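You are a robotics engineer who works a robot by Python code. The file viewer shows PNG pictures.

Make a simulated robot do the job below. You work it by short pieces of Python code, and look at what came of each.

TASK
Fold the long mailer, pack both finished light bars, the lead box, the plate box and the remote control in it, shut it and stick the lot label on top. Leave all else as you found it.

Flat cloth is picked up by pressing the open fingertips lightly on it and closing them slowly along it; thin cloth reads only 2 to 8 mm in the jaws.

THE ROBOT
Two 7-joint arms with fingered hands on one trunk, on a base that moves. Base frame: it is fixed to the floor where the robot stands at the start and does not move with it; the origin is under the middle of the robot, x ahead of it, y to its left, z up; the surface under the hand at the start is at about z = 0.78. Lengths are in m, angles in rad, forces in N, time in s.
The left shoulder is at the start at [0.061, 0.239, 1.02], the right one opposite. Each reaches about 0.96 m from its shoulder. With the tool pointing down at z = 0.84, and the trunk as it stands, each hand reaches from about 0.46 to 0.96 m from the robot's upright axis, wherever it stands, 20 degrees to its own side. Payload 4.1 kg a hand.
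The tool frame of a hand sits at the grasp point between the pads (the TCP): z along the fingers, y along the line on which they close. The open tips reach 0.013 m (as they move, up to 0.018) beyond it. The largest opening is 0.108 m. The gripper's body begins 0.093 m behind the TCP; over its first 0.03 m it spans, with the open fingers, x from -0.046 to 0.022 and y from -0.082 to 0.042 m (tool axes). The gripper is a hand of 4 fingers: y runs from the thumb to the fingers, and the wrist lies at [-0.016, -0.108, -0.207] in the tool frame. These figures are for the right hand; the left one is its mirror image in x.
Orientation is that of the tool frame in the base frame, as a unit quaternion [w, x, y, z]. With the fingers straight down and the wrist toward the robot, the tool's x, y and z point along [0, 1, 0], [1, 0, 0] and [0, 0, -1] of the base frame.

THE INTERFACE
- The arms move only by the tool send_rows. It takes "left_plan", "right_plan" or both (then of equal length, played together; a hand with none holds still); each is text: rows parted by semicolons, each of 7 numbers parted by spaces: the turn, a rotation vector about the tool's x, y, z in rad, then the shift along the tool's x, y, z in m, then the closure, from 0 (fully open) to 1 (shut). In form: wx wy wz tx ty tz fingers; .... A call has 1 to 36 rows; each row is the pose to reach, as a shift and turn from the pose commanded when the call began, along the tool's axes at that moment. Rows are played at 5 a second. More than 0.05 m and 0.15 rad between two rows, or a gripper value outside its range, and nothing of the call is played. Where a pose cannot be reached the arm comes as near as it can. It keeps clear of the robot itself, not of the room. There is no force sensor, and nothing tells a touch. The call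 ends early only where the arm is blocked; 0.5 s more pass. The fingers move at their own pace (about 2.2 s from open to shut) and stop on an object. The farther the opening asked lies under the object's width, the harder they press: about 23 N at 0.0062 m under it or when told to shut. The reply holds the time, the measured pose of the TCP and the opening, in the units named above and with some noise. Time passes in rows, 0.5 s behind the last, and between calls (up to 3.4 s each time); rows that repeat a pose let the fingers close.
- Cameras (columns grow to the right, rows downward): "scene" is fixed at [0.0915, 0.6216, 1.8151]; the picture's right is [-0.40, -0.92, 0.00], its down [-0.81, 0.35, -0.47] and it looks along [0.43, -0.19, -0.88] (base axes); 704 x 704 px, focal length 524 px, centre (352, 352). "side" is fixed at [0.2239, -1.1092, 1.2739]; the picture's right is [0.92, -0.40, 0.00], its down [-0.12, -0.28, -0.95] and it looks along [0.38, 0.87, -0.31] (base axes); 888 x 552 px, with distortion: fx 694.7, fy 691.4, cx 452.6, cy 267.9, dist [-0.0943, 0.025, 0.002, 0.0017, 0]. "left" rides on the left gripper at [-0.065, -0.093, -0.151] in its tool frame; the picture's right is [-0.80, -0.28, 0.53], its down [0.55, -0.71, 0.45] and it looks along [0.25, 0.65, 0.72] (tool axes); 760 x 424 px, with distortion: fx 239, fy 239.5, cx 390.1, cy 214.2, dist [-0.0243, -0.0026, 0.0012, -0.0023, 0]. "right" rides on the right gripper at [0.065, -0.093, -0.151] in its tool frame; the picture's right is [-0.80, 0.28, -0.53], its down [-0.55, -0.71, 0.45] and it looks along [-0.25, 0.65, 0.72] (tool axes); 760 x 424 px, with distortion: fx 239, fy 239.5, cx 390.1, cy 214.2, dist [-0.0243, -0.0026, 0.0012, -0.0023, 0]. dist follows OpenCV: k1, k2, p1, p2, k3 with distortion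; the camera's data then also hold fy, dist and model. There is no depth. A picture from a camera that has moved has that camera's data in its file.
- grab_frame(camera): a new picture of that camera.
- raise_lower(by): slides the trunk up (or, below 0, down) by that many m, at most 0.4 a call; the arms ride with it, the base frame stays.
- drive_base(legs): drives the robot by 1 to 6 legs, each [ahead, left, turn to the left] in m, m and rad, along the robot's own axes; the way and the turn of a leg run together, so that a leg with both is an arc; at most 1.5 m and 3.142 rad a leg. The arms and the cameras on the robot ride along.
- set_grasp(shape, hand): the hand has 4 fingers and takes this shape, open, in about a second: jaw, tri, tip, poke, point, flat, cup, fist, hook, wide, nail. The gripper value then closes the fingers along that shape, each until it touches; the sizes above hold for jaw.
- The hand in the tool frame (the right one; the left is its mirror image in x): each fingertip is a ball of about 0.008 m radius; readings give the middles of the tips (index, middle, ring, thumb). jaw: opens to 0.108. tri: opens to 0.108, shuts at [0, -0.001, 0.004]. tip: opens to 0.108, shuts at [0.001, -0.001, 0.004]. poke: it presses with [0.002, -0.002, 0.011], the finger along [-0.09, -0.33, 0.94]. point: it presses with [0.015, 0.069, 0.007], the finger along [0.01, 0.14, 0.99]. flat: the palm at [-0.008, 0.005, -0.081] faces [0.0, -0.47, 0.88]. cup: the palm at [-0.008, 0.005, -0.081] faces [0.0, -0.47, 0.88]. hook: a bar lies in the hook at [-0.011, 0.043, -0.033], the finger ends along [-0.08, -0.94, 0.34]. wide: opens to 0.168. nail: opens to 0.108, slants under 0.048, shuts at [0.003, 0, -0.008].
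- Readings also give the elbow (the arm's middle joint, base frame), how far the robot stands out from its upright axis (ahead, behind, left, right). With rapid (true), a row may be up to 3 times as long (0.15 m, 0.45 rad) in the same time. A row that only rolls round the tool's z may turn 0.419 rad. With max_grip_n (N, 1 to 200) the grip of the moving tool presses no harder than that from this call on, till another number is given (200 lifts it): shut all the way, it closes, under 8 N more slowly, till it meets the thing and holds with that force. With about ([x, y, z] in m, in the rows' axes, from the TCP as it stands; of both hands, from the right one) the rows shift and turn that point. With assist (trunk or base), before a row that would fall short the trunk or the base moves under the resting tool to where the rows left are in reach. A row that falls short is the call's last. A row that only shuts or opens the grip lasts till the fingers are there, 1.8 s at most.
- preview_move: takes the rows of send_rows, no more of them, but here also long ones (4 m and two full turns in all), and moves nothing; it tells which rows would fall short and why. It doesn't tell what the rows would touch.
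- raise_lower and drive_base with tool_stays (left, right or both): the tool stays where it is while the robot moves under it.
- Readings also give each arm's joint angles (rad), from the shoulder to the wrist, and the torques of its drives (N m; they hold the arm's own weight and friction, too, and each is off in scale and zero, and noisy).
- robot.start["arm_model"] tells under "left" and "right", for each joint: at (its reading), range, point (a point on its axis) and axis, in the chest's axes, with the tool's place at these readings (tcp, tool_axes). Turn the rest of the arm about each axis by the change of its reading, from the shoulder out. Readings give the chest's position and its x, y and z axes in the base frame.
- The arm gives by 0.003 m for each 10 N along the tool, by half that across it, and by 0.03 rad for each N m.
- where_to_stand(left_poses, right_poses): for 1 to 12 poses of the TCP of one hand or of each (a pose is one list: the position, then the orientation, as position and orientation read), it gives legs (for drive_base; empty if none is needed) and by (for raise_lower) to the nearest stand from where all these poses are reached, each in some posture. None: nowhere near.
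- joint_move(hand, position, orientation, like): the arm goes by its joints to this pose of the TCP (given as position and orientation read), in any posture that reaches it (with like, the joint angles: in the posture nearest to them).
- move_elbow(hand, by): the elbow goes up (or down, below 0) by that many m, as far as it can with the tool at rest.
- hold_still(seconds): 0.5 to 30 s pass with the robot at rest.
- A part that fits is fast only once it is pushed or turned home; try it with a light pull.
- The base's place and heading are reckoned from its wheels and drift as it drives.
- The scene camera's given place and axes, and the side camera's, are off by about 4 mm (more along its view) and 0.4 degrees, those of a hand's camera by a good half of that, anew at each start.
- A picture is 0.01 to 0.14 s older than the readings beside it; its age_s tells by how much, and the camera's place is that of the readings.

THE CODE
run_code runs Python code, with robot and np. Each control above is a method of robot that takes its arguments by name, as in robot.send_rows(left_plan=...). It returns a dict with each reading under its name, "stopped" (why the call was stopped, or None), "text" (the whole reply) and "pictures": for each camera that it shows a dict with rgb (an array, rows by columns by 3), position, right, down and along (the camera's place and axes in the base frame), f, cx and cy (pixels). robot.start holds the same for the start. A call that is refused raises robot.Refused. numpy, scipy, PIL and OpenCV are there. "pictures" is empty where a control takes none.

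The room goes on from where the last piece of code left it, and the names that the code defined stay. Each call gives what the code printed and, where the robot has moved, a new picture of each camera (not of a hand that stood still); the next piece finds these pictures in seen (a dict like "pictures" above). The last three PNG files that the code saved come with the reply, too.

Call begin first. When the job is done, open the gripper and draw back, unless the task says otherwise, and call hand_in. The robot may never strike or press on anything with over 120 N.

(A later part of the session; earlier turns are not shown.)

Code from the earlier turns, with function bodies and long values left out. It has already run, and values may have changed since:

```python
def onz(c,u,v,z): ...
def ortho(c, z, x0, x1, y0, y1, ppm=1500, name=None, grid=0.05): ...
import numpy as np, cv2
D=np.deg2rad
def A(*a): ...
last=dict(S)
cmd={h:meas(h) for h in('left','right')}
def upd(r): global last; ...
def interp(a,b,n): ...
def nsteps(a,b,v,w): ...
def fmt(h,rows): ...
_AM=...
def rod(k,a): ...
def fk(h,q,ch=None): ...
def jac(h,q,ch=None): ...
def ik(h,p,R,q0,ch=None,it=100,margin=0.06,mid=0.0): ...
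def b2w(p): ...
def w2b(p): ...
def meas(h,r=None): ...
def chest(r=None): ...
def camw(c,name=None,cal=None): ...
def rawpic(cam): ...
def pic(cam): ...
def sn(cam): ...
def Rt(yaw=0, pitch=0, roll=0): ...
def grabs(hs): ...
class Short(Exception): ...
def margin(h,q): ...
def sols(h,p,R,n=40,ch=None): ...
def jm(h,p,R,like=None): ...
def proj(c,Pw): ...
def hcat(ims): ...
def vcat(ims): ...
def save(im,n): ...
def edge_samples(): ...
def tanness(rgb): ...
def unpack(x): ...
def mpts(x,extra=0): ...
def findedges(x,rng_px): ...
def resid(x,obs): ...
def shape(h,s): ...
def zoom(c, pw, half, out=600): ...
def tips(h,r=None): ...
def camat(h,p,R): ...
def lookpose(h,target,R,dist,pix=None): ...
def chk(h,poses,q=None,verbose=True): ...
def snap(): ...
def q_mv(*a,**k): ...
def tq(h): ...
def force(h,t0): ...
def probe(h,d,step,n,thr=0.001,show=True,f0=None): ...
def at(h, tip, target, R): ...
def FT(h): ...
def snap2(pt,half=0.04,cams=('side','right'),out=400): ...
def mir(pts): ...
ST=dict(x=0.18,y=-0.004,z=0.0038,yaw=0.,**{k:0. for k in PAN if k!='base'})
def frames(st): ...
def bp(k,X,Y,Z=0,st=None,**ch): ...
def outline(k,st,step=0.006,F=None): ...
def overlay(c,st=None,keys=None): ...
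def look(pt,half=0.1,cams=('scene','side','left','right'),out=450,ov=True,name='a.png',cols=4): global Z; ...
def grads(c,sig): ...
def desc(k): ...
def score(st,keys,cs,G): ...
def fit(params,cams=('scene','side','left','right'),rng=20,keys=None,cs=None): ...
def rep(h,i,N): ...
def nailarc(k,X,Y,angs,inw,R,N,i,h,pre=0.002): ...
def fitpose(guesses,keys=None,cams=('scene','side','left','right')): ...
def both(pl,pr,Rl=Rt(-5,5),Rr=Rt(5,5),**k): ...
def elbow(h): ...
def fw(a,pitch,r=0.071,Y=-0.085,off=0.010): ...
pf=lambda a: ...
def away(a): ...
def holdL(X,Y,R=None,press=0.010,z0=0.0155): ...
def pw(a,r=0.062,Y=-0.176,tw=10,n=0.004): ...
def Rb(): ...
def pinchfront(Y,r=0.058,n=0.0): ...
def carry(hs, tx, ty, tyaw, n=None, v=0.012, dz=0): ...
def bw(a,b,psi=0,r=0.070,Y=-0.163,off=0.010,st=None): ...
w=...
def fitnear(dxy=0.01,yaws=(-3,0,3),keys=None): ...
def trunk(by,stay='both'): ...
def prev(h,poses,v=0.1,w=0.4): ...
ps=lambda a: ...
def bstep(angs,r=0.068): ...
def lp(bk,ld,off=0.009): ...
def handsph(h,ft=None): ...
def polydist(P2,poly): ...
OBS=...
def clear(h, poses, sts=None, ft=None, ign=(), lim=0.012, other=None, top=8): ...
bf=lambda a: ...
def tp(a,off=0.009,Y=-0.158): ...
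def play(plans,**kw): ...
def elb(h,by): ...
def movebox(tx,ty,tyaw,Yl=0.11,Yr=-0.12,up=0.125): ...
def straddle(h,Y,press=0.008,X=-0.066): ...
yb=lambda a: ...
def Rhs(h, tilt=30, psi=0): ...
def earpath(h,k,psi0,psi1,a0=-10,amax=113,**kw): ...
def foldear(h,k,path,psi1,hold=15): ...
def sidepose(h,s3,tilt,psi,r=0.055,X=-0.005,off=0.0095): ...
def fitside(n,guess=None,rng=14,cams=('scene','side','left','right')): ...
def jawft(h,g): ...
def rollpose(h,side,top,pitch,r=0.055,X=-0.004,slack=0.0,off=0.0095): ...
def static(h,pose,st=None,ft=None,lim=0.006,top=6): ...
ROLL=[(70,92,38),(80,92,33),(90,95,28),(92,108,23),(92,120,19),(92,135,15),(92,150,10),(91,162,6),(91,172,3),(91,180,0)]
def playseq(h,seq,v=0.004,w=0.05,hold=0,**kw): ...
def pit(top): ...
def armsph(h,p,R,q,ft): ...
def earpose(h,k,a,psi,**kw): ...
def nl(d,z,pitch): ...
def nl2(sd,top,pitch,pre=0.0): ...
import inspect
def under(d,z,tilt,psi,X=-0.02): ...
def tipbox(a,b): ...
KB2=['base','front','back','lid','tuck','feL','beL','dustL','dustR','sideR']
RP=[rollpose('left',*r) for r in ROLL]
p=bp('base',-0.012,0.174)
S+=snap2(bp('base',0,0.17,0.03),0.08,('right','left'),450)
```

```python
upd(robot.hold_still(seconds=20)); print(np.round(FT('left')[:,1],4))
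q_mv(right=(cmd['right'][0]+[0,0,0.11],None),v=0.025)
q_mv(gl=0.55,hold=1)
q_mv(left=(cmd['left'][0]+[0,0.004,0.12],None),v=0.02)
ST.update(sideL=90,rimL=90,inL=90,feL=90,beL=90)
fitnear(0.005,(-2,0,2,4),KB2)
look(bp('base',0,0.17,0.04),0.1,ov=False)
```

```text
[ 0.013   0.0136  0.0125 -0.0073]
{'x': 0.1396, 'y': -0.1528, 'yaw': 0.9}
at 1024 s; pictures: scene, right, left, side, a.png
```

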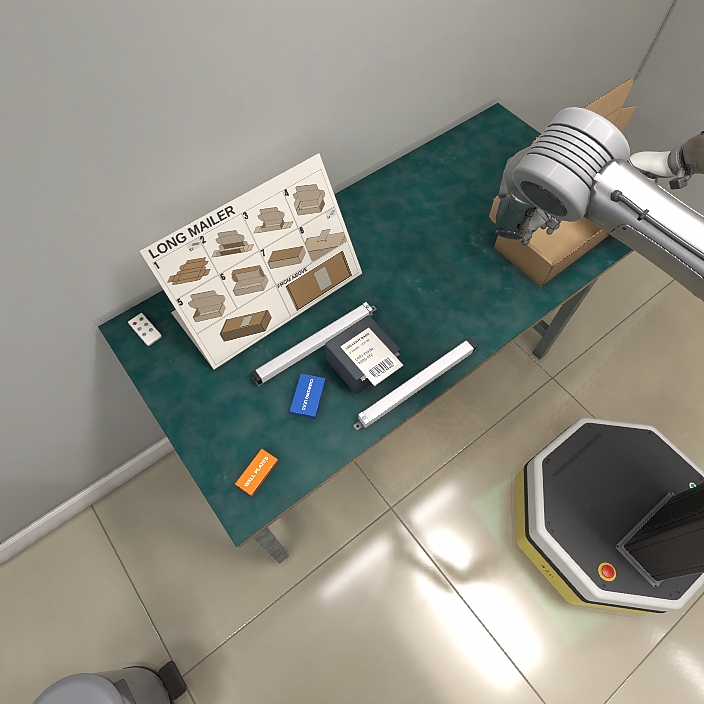

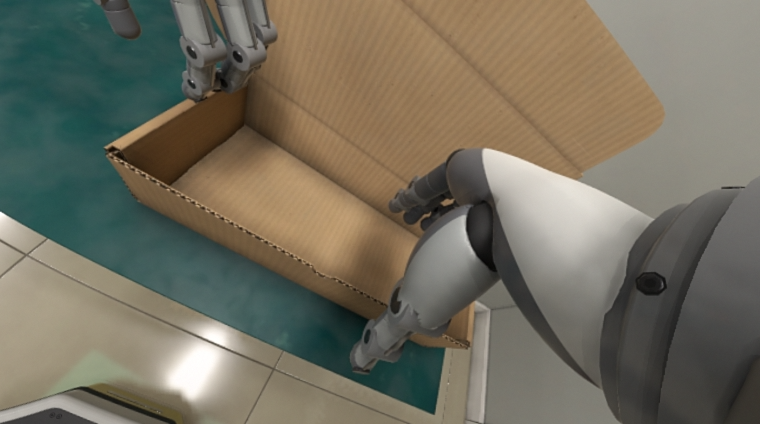

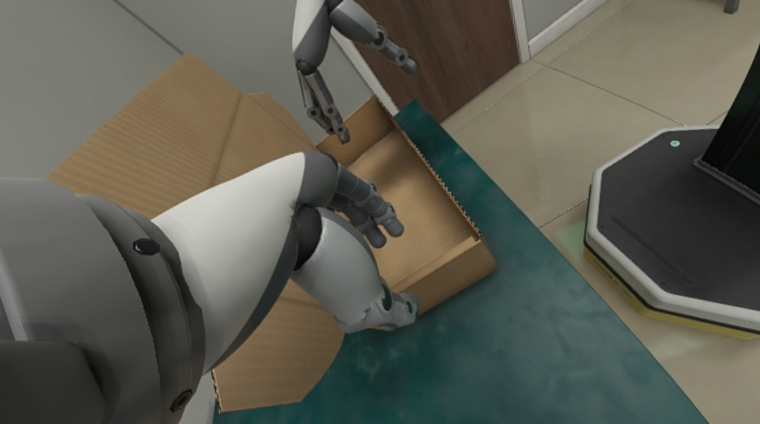

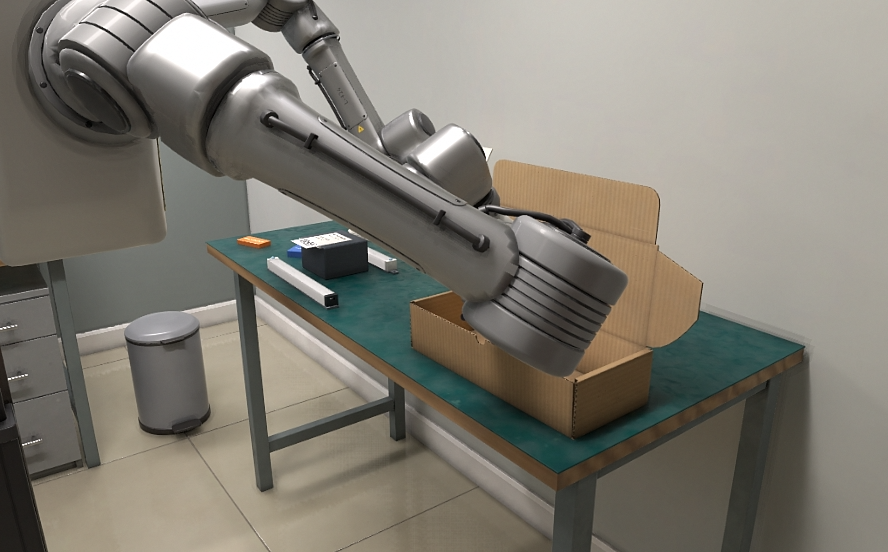

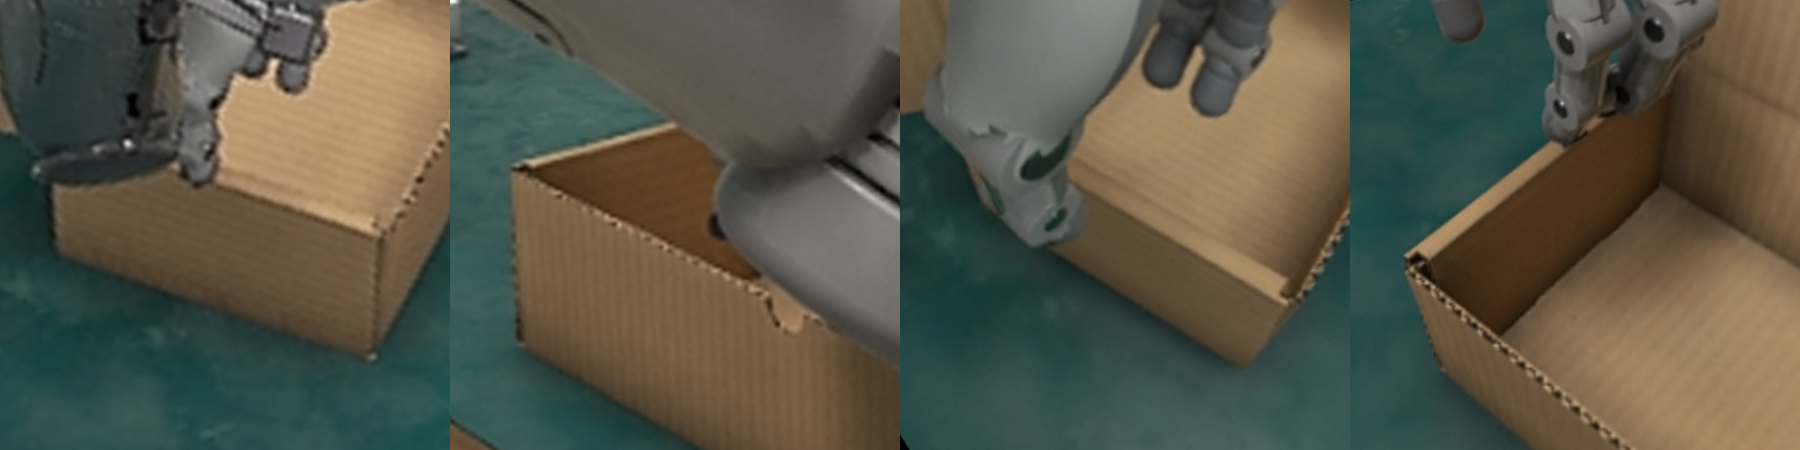

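```python
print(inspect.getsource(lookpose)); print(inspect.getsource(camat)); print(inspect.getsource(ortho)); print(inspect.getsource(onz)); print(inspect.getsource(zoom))
q_mv(right=(A(-0.02,-0.28,0.2),Rt(0,0)))
w=[(A(0.10,0.15,0.22),Rt(-80,0)),(A(0.08,0.25,0.22),Rt(-40,0)),(A(0.06,0.33,0.2),Rt(0,0))]
chk('left',w)
q_mv(left=w,gl=0.0); print(last['left_joint angles'])
```

```text
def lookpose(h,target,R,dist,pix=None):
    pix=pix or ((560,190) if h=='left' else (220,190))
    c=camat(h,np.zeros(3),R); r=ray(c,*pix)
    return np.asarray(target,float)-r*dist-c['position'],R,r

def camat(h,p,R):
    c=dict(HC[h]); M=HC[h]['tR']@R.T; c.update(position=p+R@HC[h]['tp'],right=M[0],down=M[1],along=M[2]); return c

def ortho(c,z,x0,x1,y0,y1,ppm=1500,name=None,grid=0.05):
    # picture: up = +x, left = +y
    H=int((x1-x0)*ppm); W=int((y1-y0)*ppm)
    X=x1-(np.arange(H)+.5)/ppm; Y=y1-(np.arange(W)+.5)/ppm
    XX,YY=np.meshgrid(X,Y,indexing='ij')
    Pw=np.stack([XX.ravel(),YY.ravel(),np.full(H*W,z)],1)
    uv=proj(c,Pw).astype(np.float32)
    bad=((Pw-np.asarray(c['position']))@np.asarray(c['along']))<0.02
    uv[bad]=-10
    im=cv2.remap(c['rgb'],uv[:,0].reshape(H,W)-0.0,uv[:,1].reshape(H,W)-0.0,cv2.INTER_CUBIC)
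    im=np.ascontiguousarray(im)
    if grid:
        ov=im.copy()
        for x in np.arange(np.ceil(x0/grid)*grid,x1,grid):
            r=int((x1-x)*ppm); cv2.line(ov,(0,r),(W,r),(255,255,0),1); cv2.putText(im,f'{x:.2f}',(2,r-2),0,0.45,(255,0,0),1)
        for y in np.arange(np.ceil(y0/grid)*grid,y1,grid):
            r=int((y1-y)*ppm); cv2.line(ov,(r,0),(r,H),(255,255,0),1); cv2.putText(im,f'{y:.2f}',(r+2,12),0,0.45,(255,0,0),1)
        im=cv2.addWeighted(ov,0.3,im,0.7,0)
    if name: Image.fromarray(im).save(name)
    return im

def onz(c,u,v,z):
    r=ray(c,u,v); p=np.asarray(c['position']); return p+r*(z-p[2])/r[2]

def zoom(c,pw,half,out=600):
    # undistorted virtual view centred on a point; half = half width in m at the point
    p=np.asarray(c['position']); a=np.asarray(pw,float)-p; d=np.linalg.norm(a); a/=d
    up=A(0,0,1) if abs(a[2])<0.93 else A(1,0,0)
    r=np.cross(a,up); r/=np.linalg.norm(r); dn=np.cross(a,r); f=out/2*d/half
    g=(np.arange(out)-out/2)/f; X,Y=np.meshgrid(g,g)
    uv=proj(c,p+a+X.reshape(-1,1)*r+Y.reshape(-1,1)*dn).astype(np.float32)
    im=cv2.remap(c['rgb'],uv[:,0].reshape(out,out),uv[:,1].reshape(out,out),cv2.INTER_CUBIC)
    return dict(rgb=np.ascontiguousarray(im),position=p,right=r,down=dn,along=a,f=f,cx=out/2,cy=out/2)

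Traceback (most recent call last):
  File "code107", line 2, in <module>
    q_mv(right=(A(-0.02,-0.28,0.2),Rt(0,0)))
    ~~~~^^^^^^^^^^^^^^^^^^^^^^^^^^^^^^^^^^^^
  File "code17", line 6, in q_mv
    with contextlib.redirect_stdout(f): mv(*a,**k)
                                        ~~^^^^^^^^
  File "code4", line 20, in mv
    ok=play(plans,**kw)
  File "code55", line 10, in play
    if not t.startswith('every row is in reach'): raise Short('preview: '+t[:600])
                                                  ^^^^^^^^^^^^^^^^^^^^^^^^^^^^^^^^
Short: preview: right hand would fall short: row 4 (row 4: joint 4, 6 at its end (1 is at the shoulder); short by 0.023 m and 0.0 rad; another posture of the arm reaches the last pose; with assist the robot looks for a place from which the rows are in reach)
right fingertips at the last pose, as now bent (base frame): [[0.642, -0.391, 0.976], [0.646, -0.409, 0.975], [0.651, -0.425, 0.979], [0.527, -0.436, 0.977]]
at 1024 s; pictures: scene, side
```

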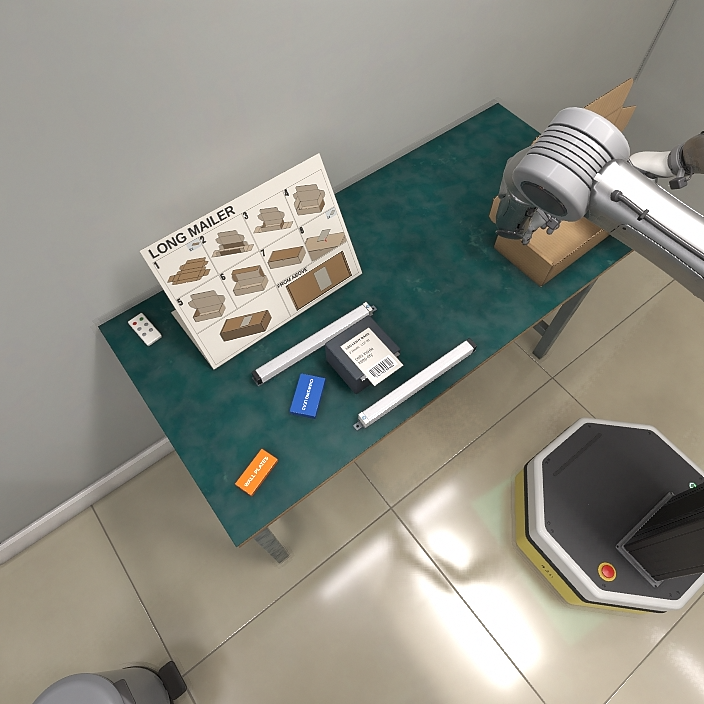

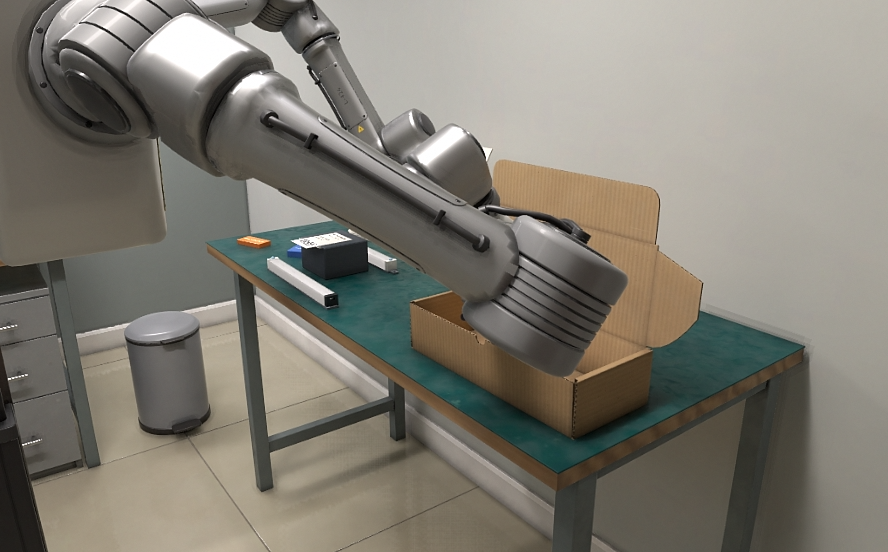

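```python
print(last['right_joint angles'], elbow('right'), _AM['right']['rng'].T, _AM['left']['rng'].T)
w=[(A(0.10,0.15,0.22),Rt(-80,0)),(A(0.08,0.25,0.22),Rt(-40,0)),(A(0.06,0.33,0.2),Rt(0,0))]
chk('left',w)
q_mv(left=w,gl=0.0); print(last['left_joint angles'])
print(sols('right',*cmd['right']))
```

```text
[0.668, 0.909, -1.038, 2.314, 0.433, -1.557, 1.377] [-0.177  -0.506   0.3064] [[-1.1519 -0.4014 -2.5656  0.36   -2.8623 -2.0071 -3.002 ]
 [ 2.9671  2.5656  2.5656  2.5133  2.8623  2.0071  3.002 ]] [[-1.1519 -0.4014 -2.5656  0.36   -2.8623 -2.0071 -3.002 ]
 [ 2.9671  2.5656  2.5656  2.5133  2.8623  2.0071  3.002 ]]
left unreachable at [0.076 0.266 0.216] 0.006320944769962794 0.04153556594704845 [ 1.9473  1.3271 -2.5356  1.9298 -1.0811  0.0621  2.972 ]
[1.484, 1.56, -2.103, 2.367, 0.346, -0.808, 1.749]
[array([ 1.3724,  1.0465, -1.5979,  2.0657, -2.3415,  1.1367, -1.5611]), array([ 1.0703,  1.043 , -1.2176,  2.071 , -2.3773,  1.2994, -1.7761]), array([ 0.6457,  0.877 , -1.0128,  2.2878,  0.425 , -1.5673,  1.3476]), array([ 0.892 ,  1.017 , -1.3284,  2.3042,  0.4727, -1.4133,  1.585 ]), array([ 1.1746,  1.0741, -1.6779,  2.3086,  0.4738, -1.2616,  1.8026])]
at 1028 s; pictures: scene, left, side
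```

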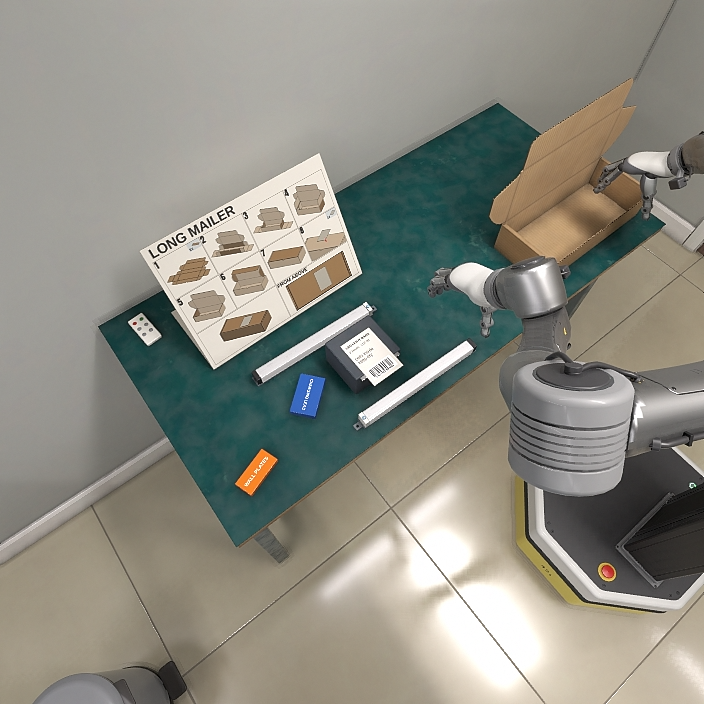

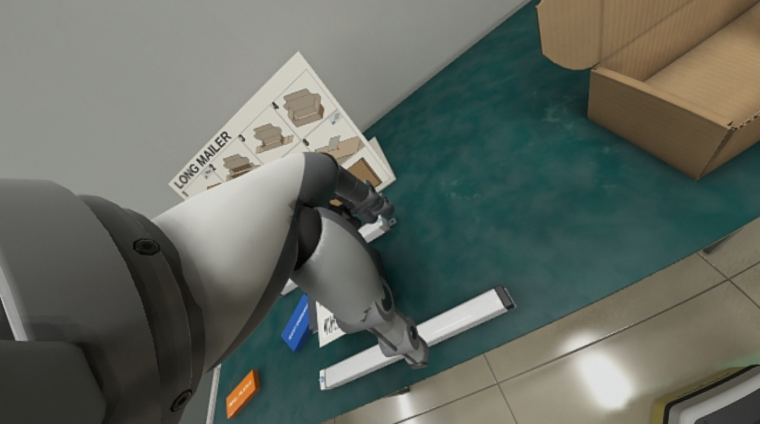

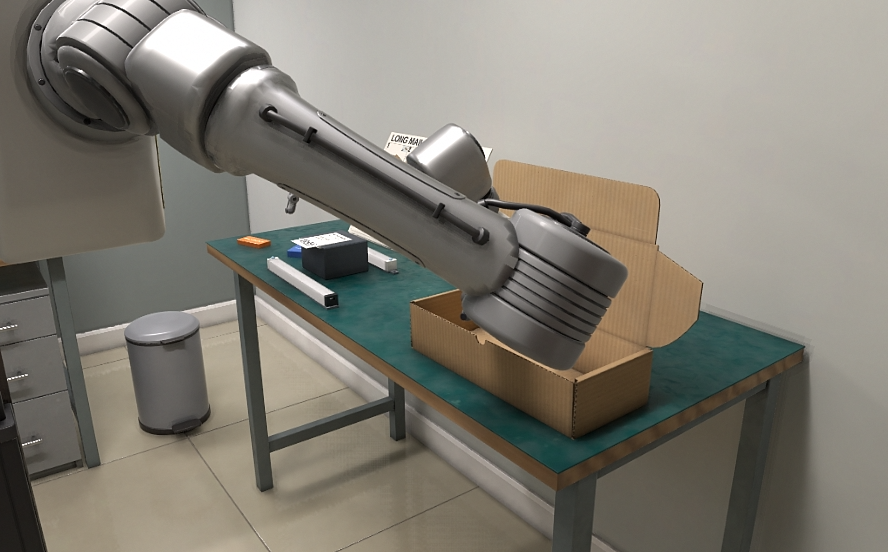

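```python
elb('right',0.15)
q_mv(right=(A(0.05,-0.42,0.17),Rt(0,0)))
SH={}
for nm_,tg in [('b1r',A(0.04,0.27,0.015)),('b1l',A(0.04,0.59,0.015)),('b2l',A(0.26,0.70,0.015)),('b2r',A(0.26,0.38,0.015))]:
    p,R,r=lookpose('left',tg,Rt(10,0),0.33,pix=(520,280))
    print(nm_,np.round(p,3),np.round(r,2),static('left',(p,R),None,jawft('left',0),lim=0.03))
```

```text
right elbow [-0.1182 -0.5163  0.4594] [1.182, 1.091, -1.676, 2.332, 0.471, -1.267, 1.803] None
b1r [0.036 0.346 0.18 ] [ 0.25  0.01 -0.97] clear
b1l [0.036 0.666 0.18 ] [ 0.25  0.01 -0.97] clear
b2l [0.256 0.776 0.18 ] [ 0.25  0.01 -0.97] index-guide 26; index_tip-guide 29
b2r [0.256 0.456 0.18 ] [ 0.25  0.01 -0.97] index-guide 26; index_tip-guide 29
at 1031 s; pictures: scene, right, side
```

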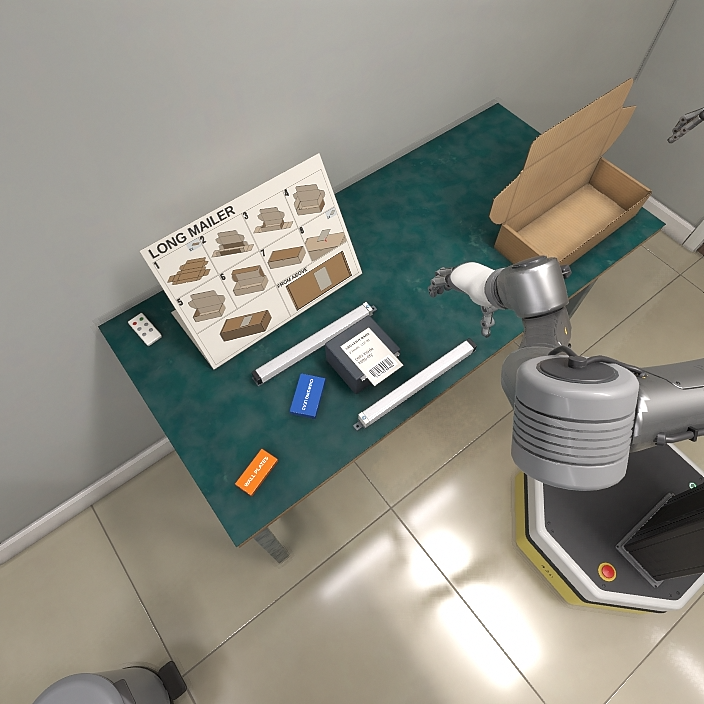

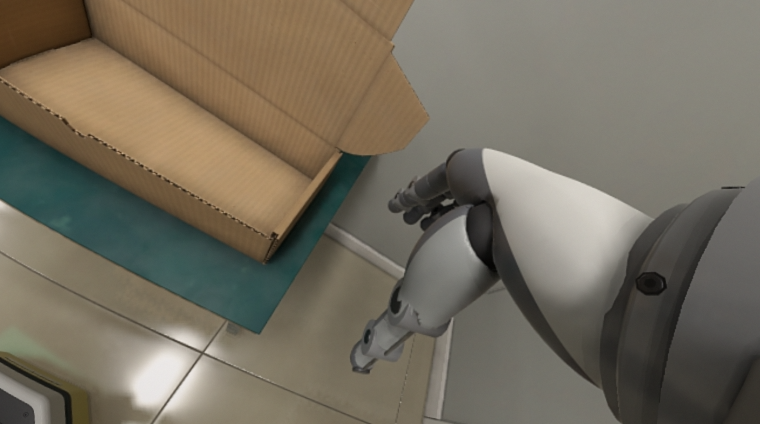

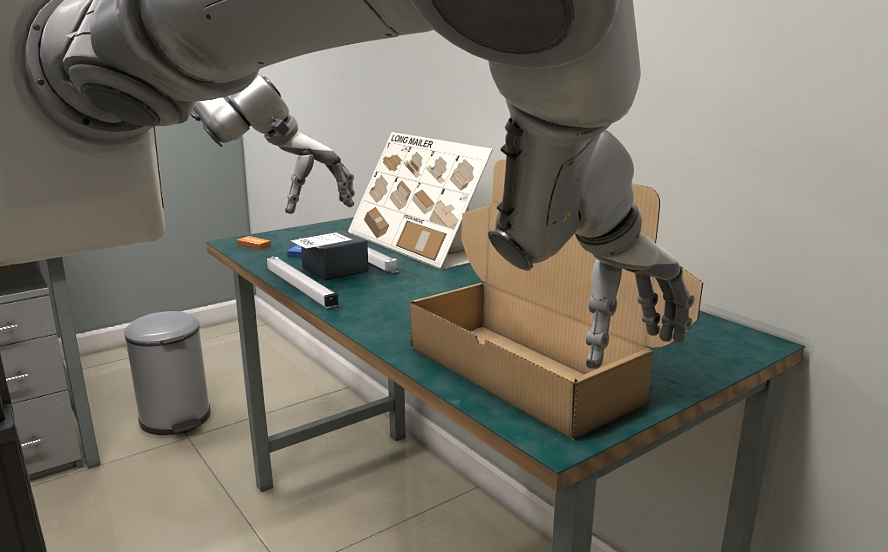

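```python
VIEW={'b1r':(0.12,0.335,0.125),'b1m':(0.12,0.50,0.125),'b1l':(0.12,0.665,0.125),'pl':(0.14,0.87,0.125),'b2l':(0.25,0.775,0.125),'b2m':(0.25,0.61,0.125),'b2r':(0.25,0.44,0.125)}
clear('left',[(A(*v),Rt(0,0)) for v in VIEW.values()],ft=jawft('left',0.6),lim=0.04)
for k,v in VIEW.items():
    q_mv(left=(A(*v),Rt(0,0)),gl=0.6,hold=2); SH[k]=pic('left')
save(vcat([hcat([SH[k]['rgb'] for k in ks]) for ks in (('b1r','b1m'),('b1l','pl'),('b2l','b2r'))]),'a.png')
```

```text
left margin 0.03 | REACH-wp3 -46@3; REACH-wp4 -43@4; REACH-wp5 -8@5; middle_tip-disp 38@1; index_tip-disp 38@1; thumb_tip-disp 40@1
Traceback (most recent call last):
  File "code110", line 4, in <module>
    q_mv(left=(A(*v),Rt(0,0)),gl=0.6,hold=2); SH[k]=pic('left')
    ~~~~^^^^^^^^^^^^^^^^^^^^^^^^^^^^^^^^^^^^
  File "code17", line 6, in q_mv
    with contextlib.redirect_stdout(f): mv(*a,**k)
                                        ~~^^^^^^^^
  File "code4", line 20, in mv
    ok=play(plans,**kw)
  File "code55", line 10, in play
    if not t.startswith('every row is in reach'): raise Short('preview: '+t[:600])
                                                  ^^^^^^^^^^^^^^^^^^^^^^^^^^^^^^^^
Short: preview: left hand would fall short: row 4, 5, 6, 7, 8 (row 4: the arm is stretched; short by 0.008 m and 0.0 rad; no clear posture reaches the last pose from here; it does with the base 0.071 m ahead and 0.071 to the left and the trunk moved by -0.15; with assist the robot looks for a place from which the rows are in reach)
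left fingertips at the last pose, as now bent (base frame): [[0.493, 0.74, 0.896], [0.49, 0.758, 0.897], [0.485, 0.775, 0.899], [0.433, 0.736, 0.897]]
at 1037 s; pictures: scene, left, side
```

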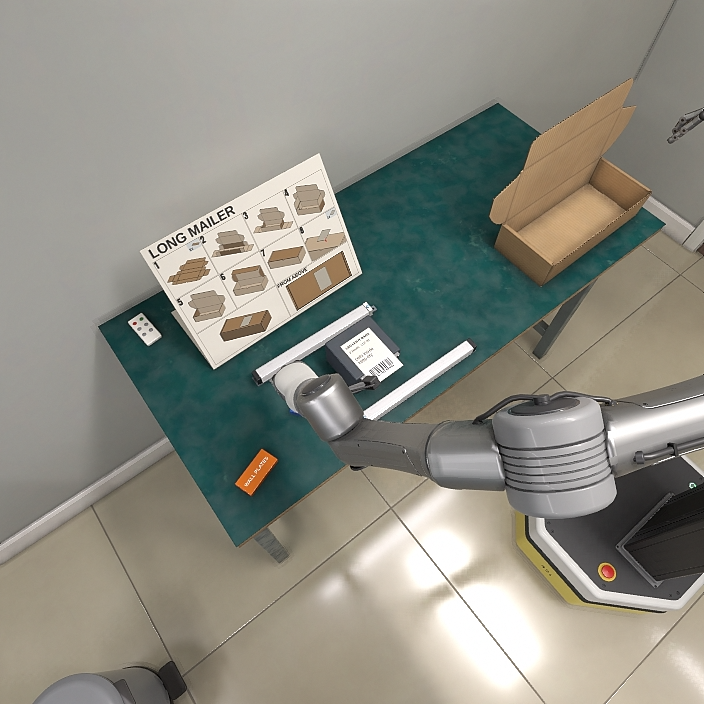

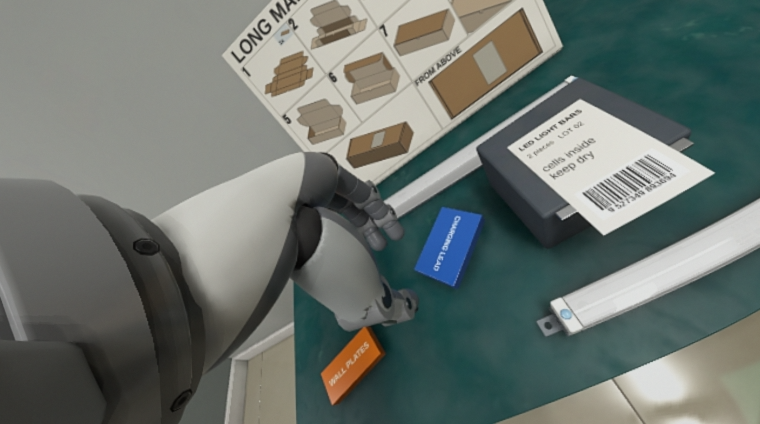

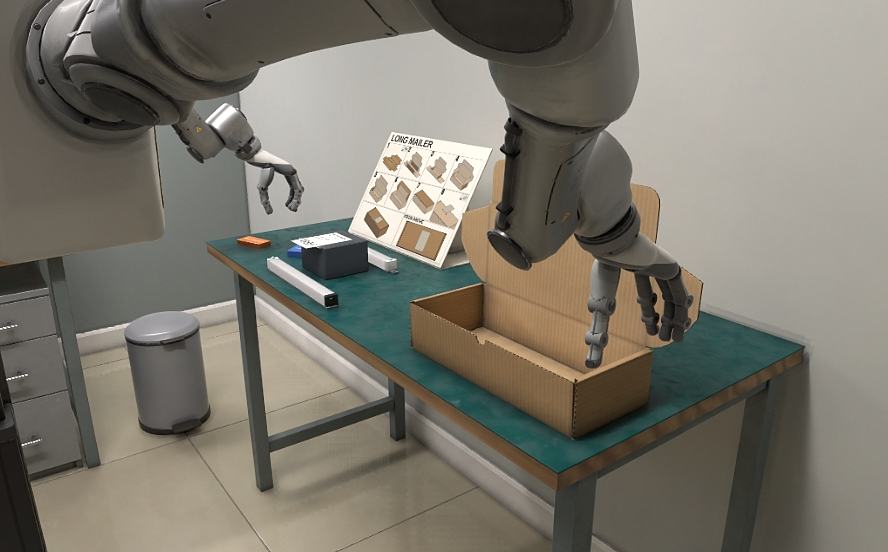

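```python
for k,v,yaw in (('b2l',(0.22,0.72,0.125),25),('b2m',(0.25,0.60,0.125),0),('b2r',(0.25,0.44,0.125),0)):
    q_mv(left=(A(*v),Rt(yaw,5)),hold=2); SH[k]=pic('left')
ims=[ortho(SH['b1r'],0.028,0.0,0.08,0.23,0.33,5000,grid=0.01),ortho(SH['b1l'],0.028,0.0,0.08,0.54,0.64,5000,grid=0.01)]
ims2=[ortho(SH['b2r'],0.028,0.22,0.30,0.34,0.44,5000,grid=0.01),ortho(SH['b2l'],0.028,0.22,0.30,0.65,0.75,5000,grid=0.01)]
save(vcat([hcat(ims2[::-1]),hcat(ims[::-1])]),'a.png')
save(vcat([hcat([SH[k]['rgb'] for k in ks]) for ks in (('b1r','b1m'),('b2m','b2l'))]),'b.png')
```

```text
at 1043 s; pictures: scene, left, side, a.png, b.png
```

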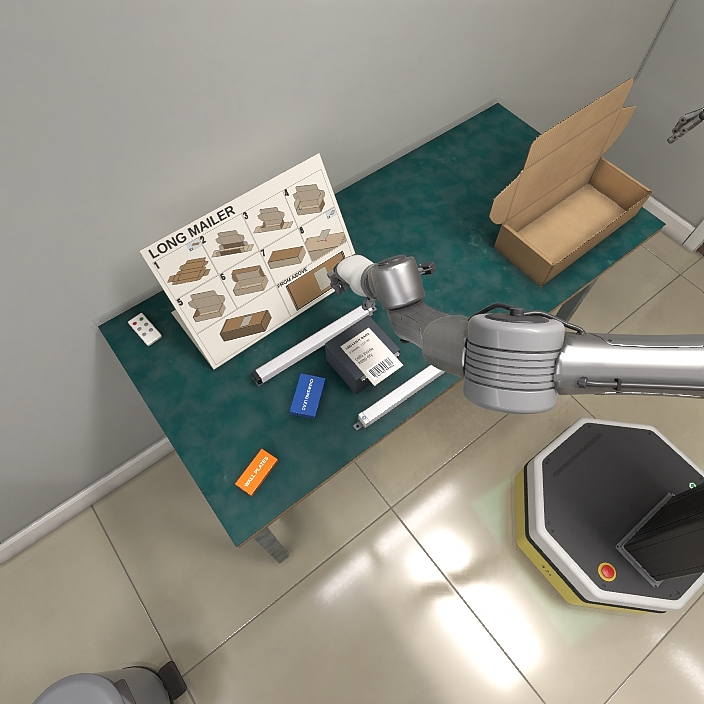

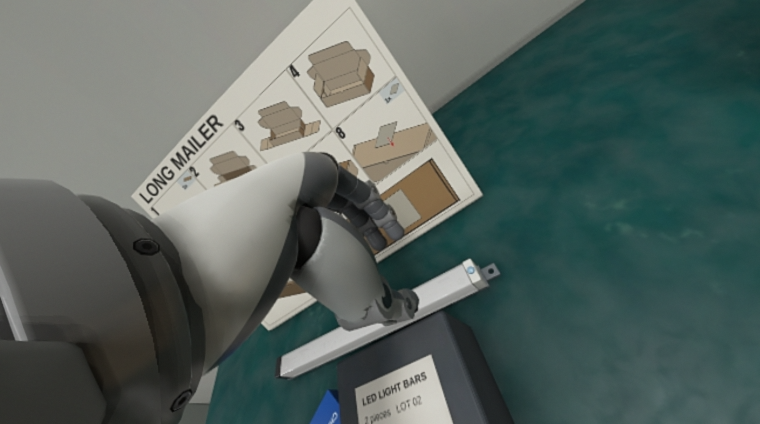

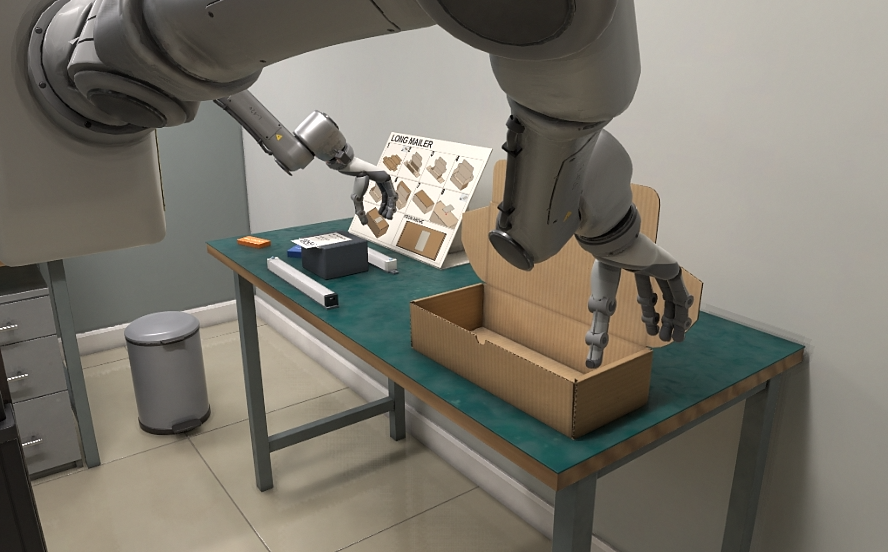

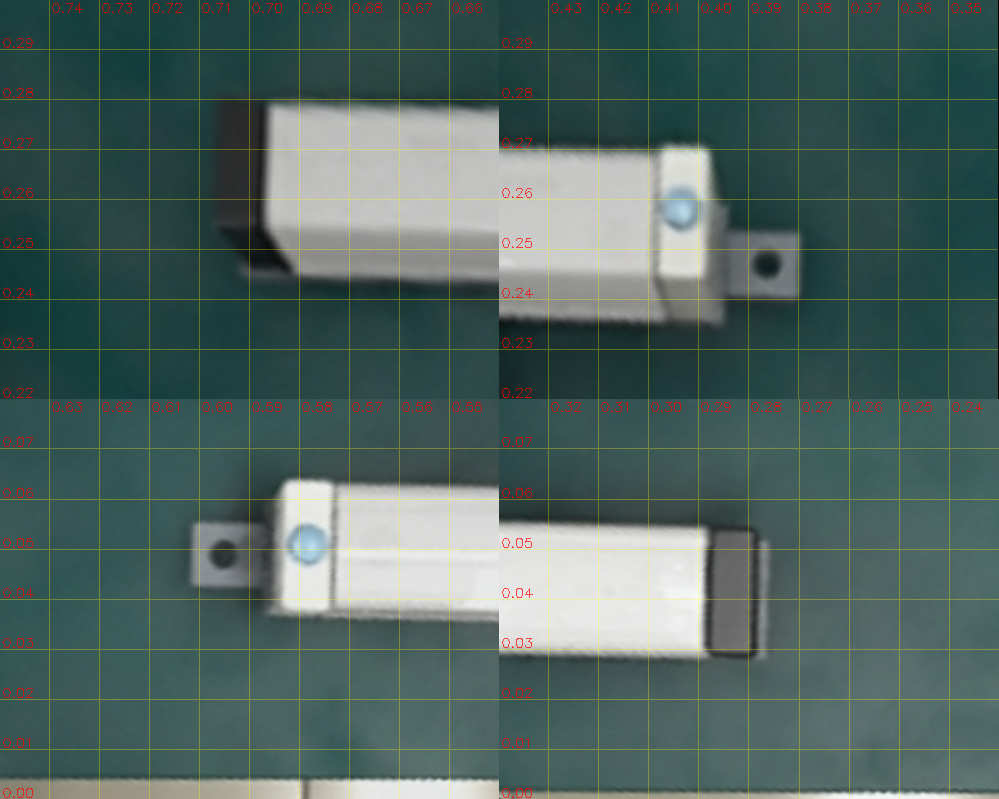

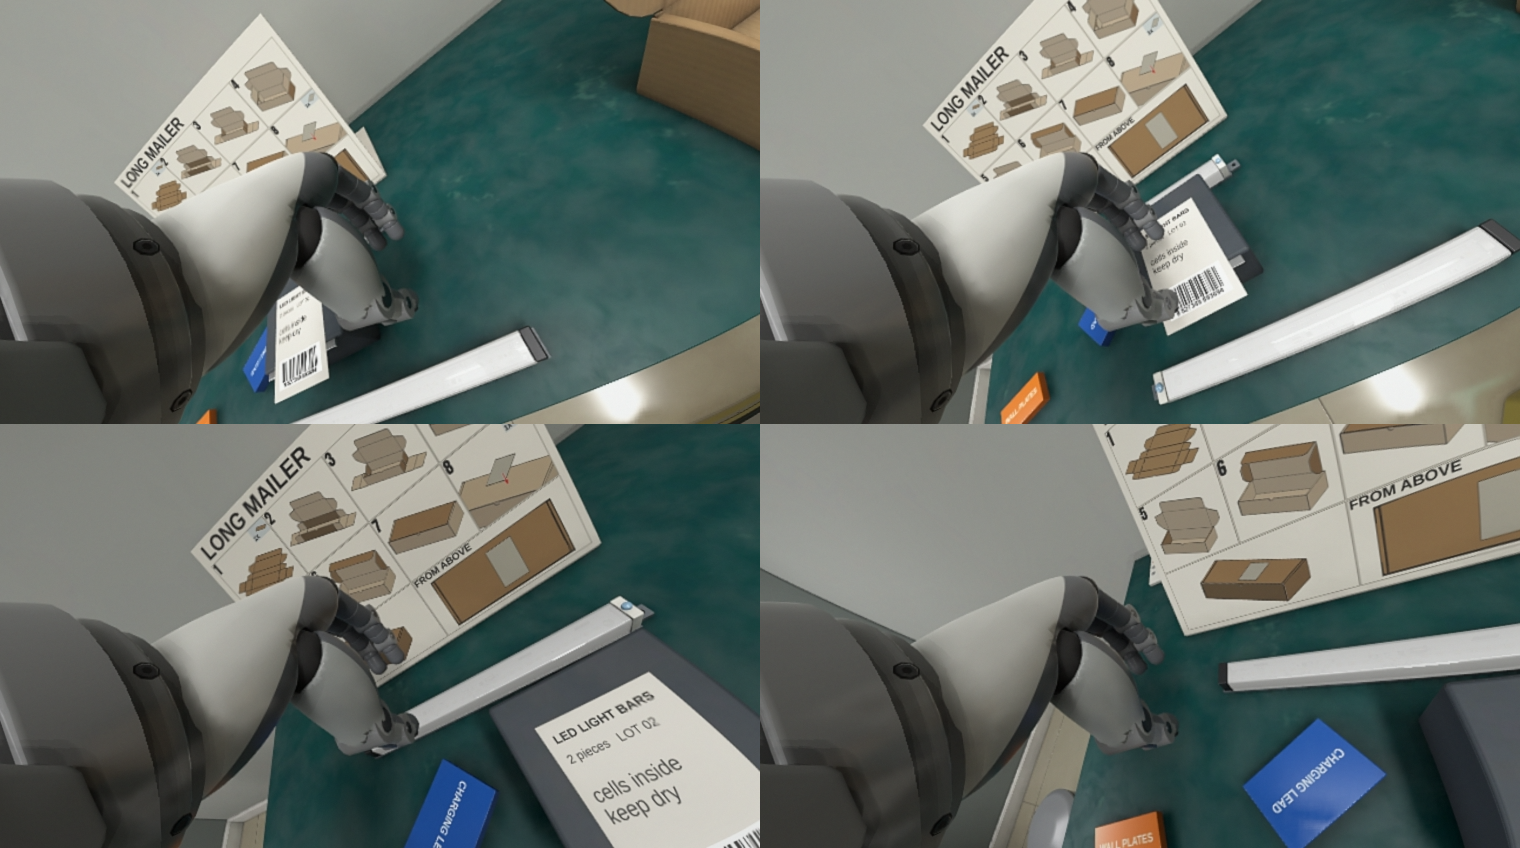

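```python
def crop(c,u0,v0,u1,v1,s=3):
    im=cv2.resize(c['rgb'][v0:v1,u0:u1],None,fx=s,fy=s,interpolation=cv2.INTER_CUBIC); im=np.ascontiguousarray(im)
    for u in range((u0//20+1)*20,u1,20):
        x=int((u-u0+0.5)*s); cv2.line(im,(x,0),(x,6),(255,0,0),1); cv2.putText(im,str(u),(x-12,18),0,0.35,(255,0,0),1)
    for v in range((v0//20+1)*20,v1,20):
        y=int((v-v0+0.5)*s); cv2.line(im,(0,y),(6,y),(255,0,0),1); cv2.putText(im,str(v),(8,y+4),0,0.35,(255,0,0),1)
    return im
sc=pic('scene'); sd=pic('side')
ims=[ortho(c,0.07,0.04,0.28,0.36,0.56,2200,grid=0.02) for c in (SH['b1l'],SH['b1m'],SH['b2m'],sc)]
save(hcat(ims),'a.png')
ims=[ortho(c,0.02,0.10,0.26,0.56,0.72,2800,grid=0.02) for c in (SH['b1l'],SH['b2l'],SH['b2m'],sc)]
save(hcat(ims),'b.png')
save(crop(sd,230,215,420,315,7),'c.png')
```

```text
at 1043 s; pictures: a.png, b.png, c.png
```

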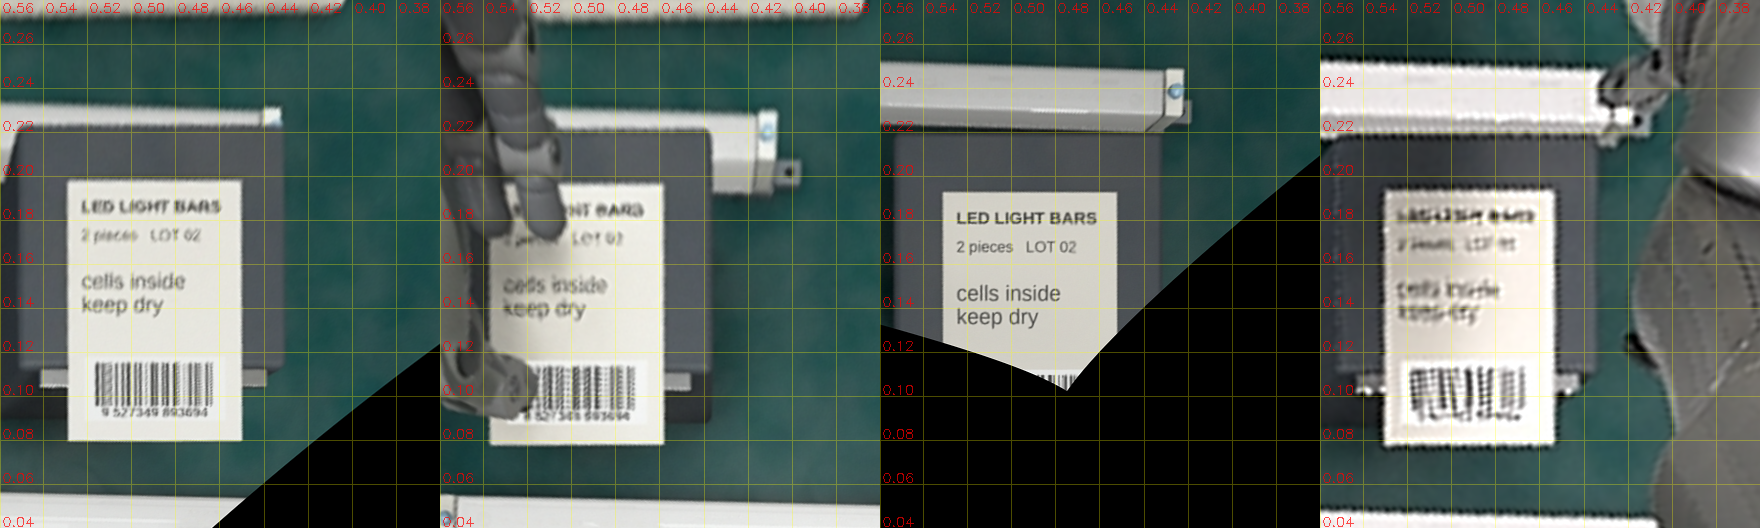

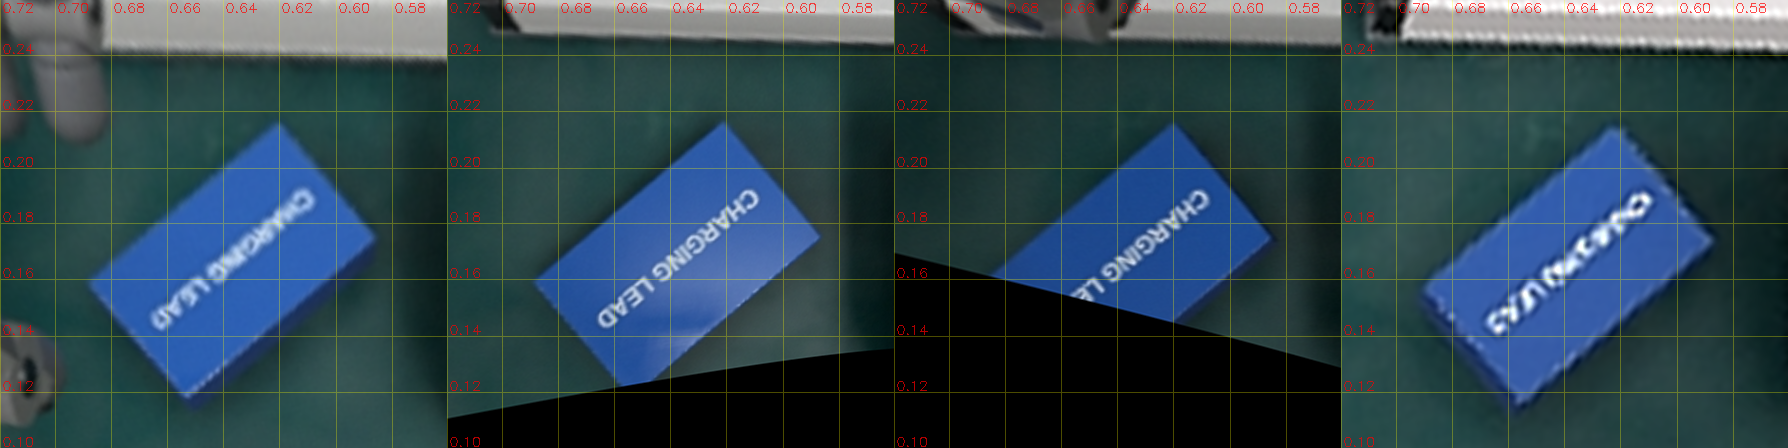

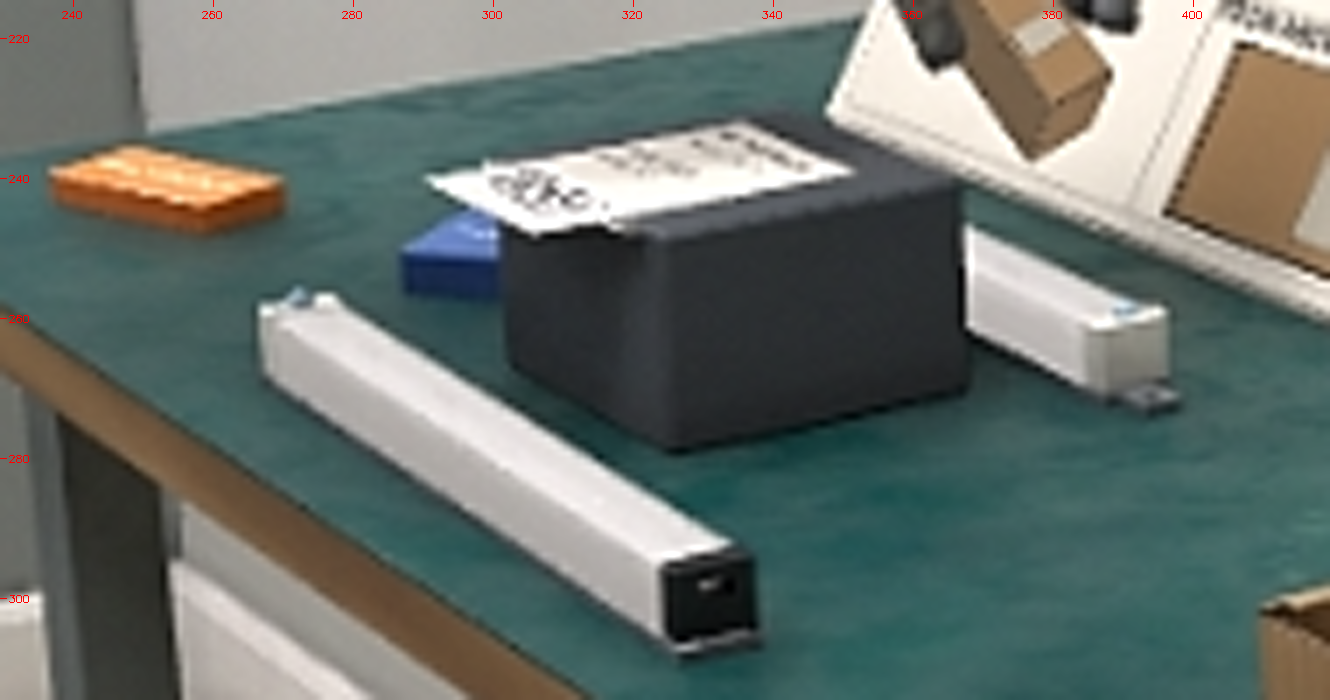

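```python
OBS['disp']=(A(0.108,0.433,0),A(0.222,0.555,0.075)); OBS['label']=(A(0.076,0.452,0.068),A(0.11,0.536,0.077))
OBS['bar1']=(A(0.028,0.275,0),A(0.064,0.603,0.029)); OBS['bar2']=(A(0.244,0.38,0),A(0.281,0.71,0.029))
def gw(w): return float(np.clip((0.061-(w+0.016)/2)/0.053,0,1))
B1=dict(c=A(0.046,0.431,0.015),yaw=-1.8)
def barpt(B,s,z): 
    p=B['c']+s*A(-np.sin(D(B['yaw'])),np.cos(D(B['yaw'])),0); p[2]=z; return p
g0=gw(0.046); G1=(barpt(B1,-0.033,0.018),Rt(B1['yaw'],0))
print(g0,static('left',G1,None,jawft('left',g0),lim=0.03,top=10))
up=(G1[0]+[0,0,0.11],G1[1])
clear('left',[up,G1],ft=jawft('left',g0),lim=0.025,ign=('table','bar1'))
q_mv(left=up,gl=g0,hold=1)
q_mv(left=(G1[0]+[0,0,0.03],G1[1]),v=0.015,hold=1)
print(np.round(tips('left'),4))
look(G1[0]+[0,0,0.02],0.08,cams=('scene','side','left'),ov=False)
```

```text
0.5660377358490566 index_tip-bar1 4; index_tip-table 4; middle_tip-table 4; middle_tip-bar1 5; thumb_tip-table 5; ring-disp 6; ring_tip-bar1 6; thumb_tip-bar1 6; middle-bar1 8; index-bar1 8
left margin 0.35 | ring-disp 6@1; ring-label 12@1; ring_tip-label 20@1; middle-disp 21@1; ring_tip-disp 23@1
[[0.071  0.3894 0.0424]
 [0.0726 0.4083 0.043 ]
 [0.0717 0.4257 0.0464]
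 [0.0102 0.4029 0.0437]]
at 1047 s; pictures: scene, left, side, a.png
```

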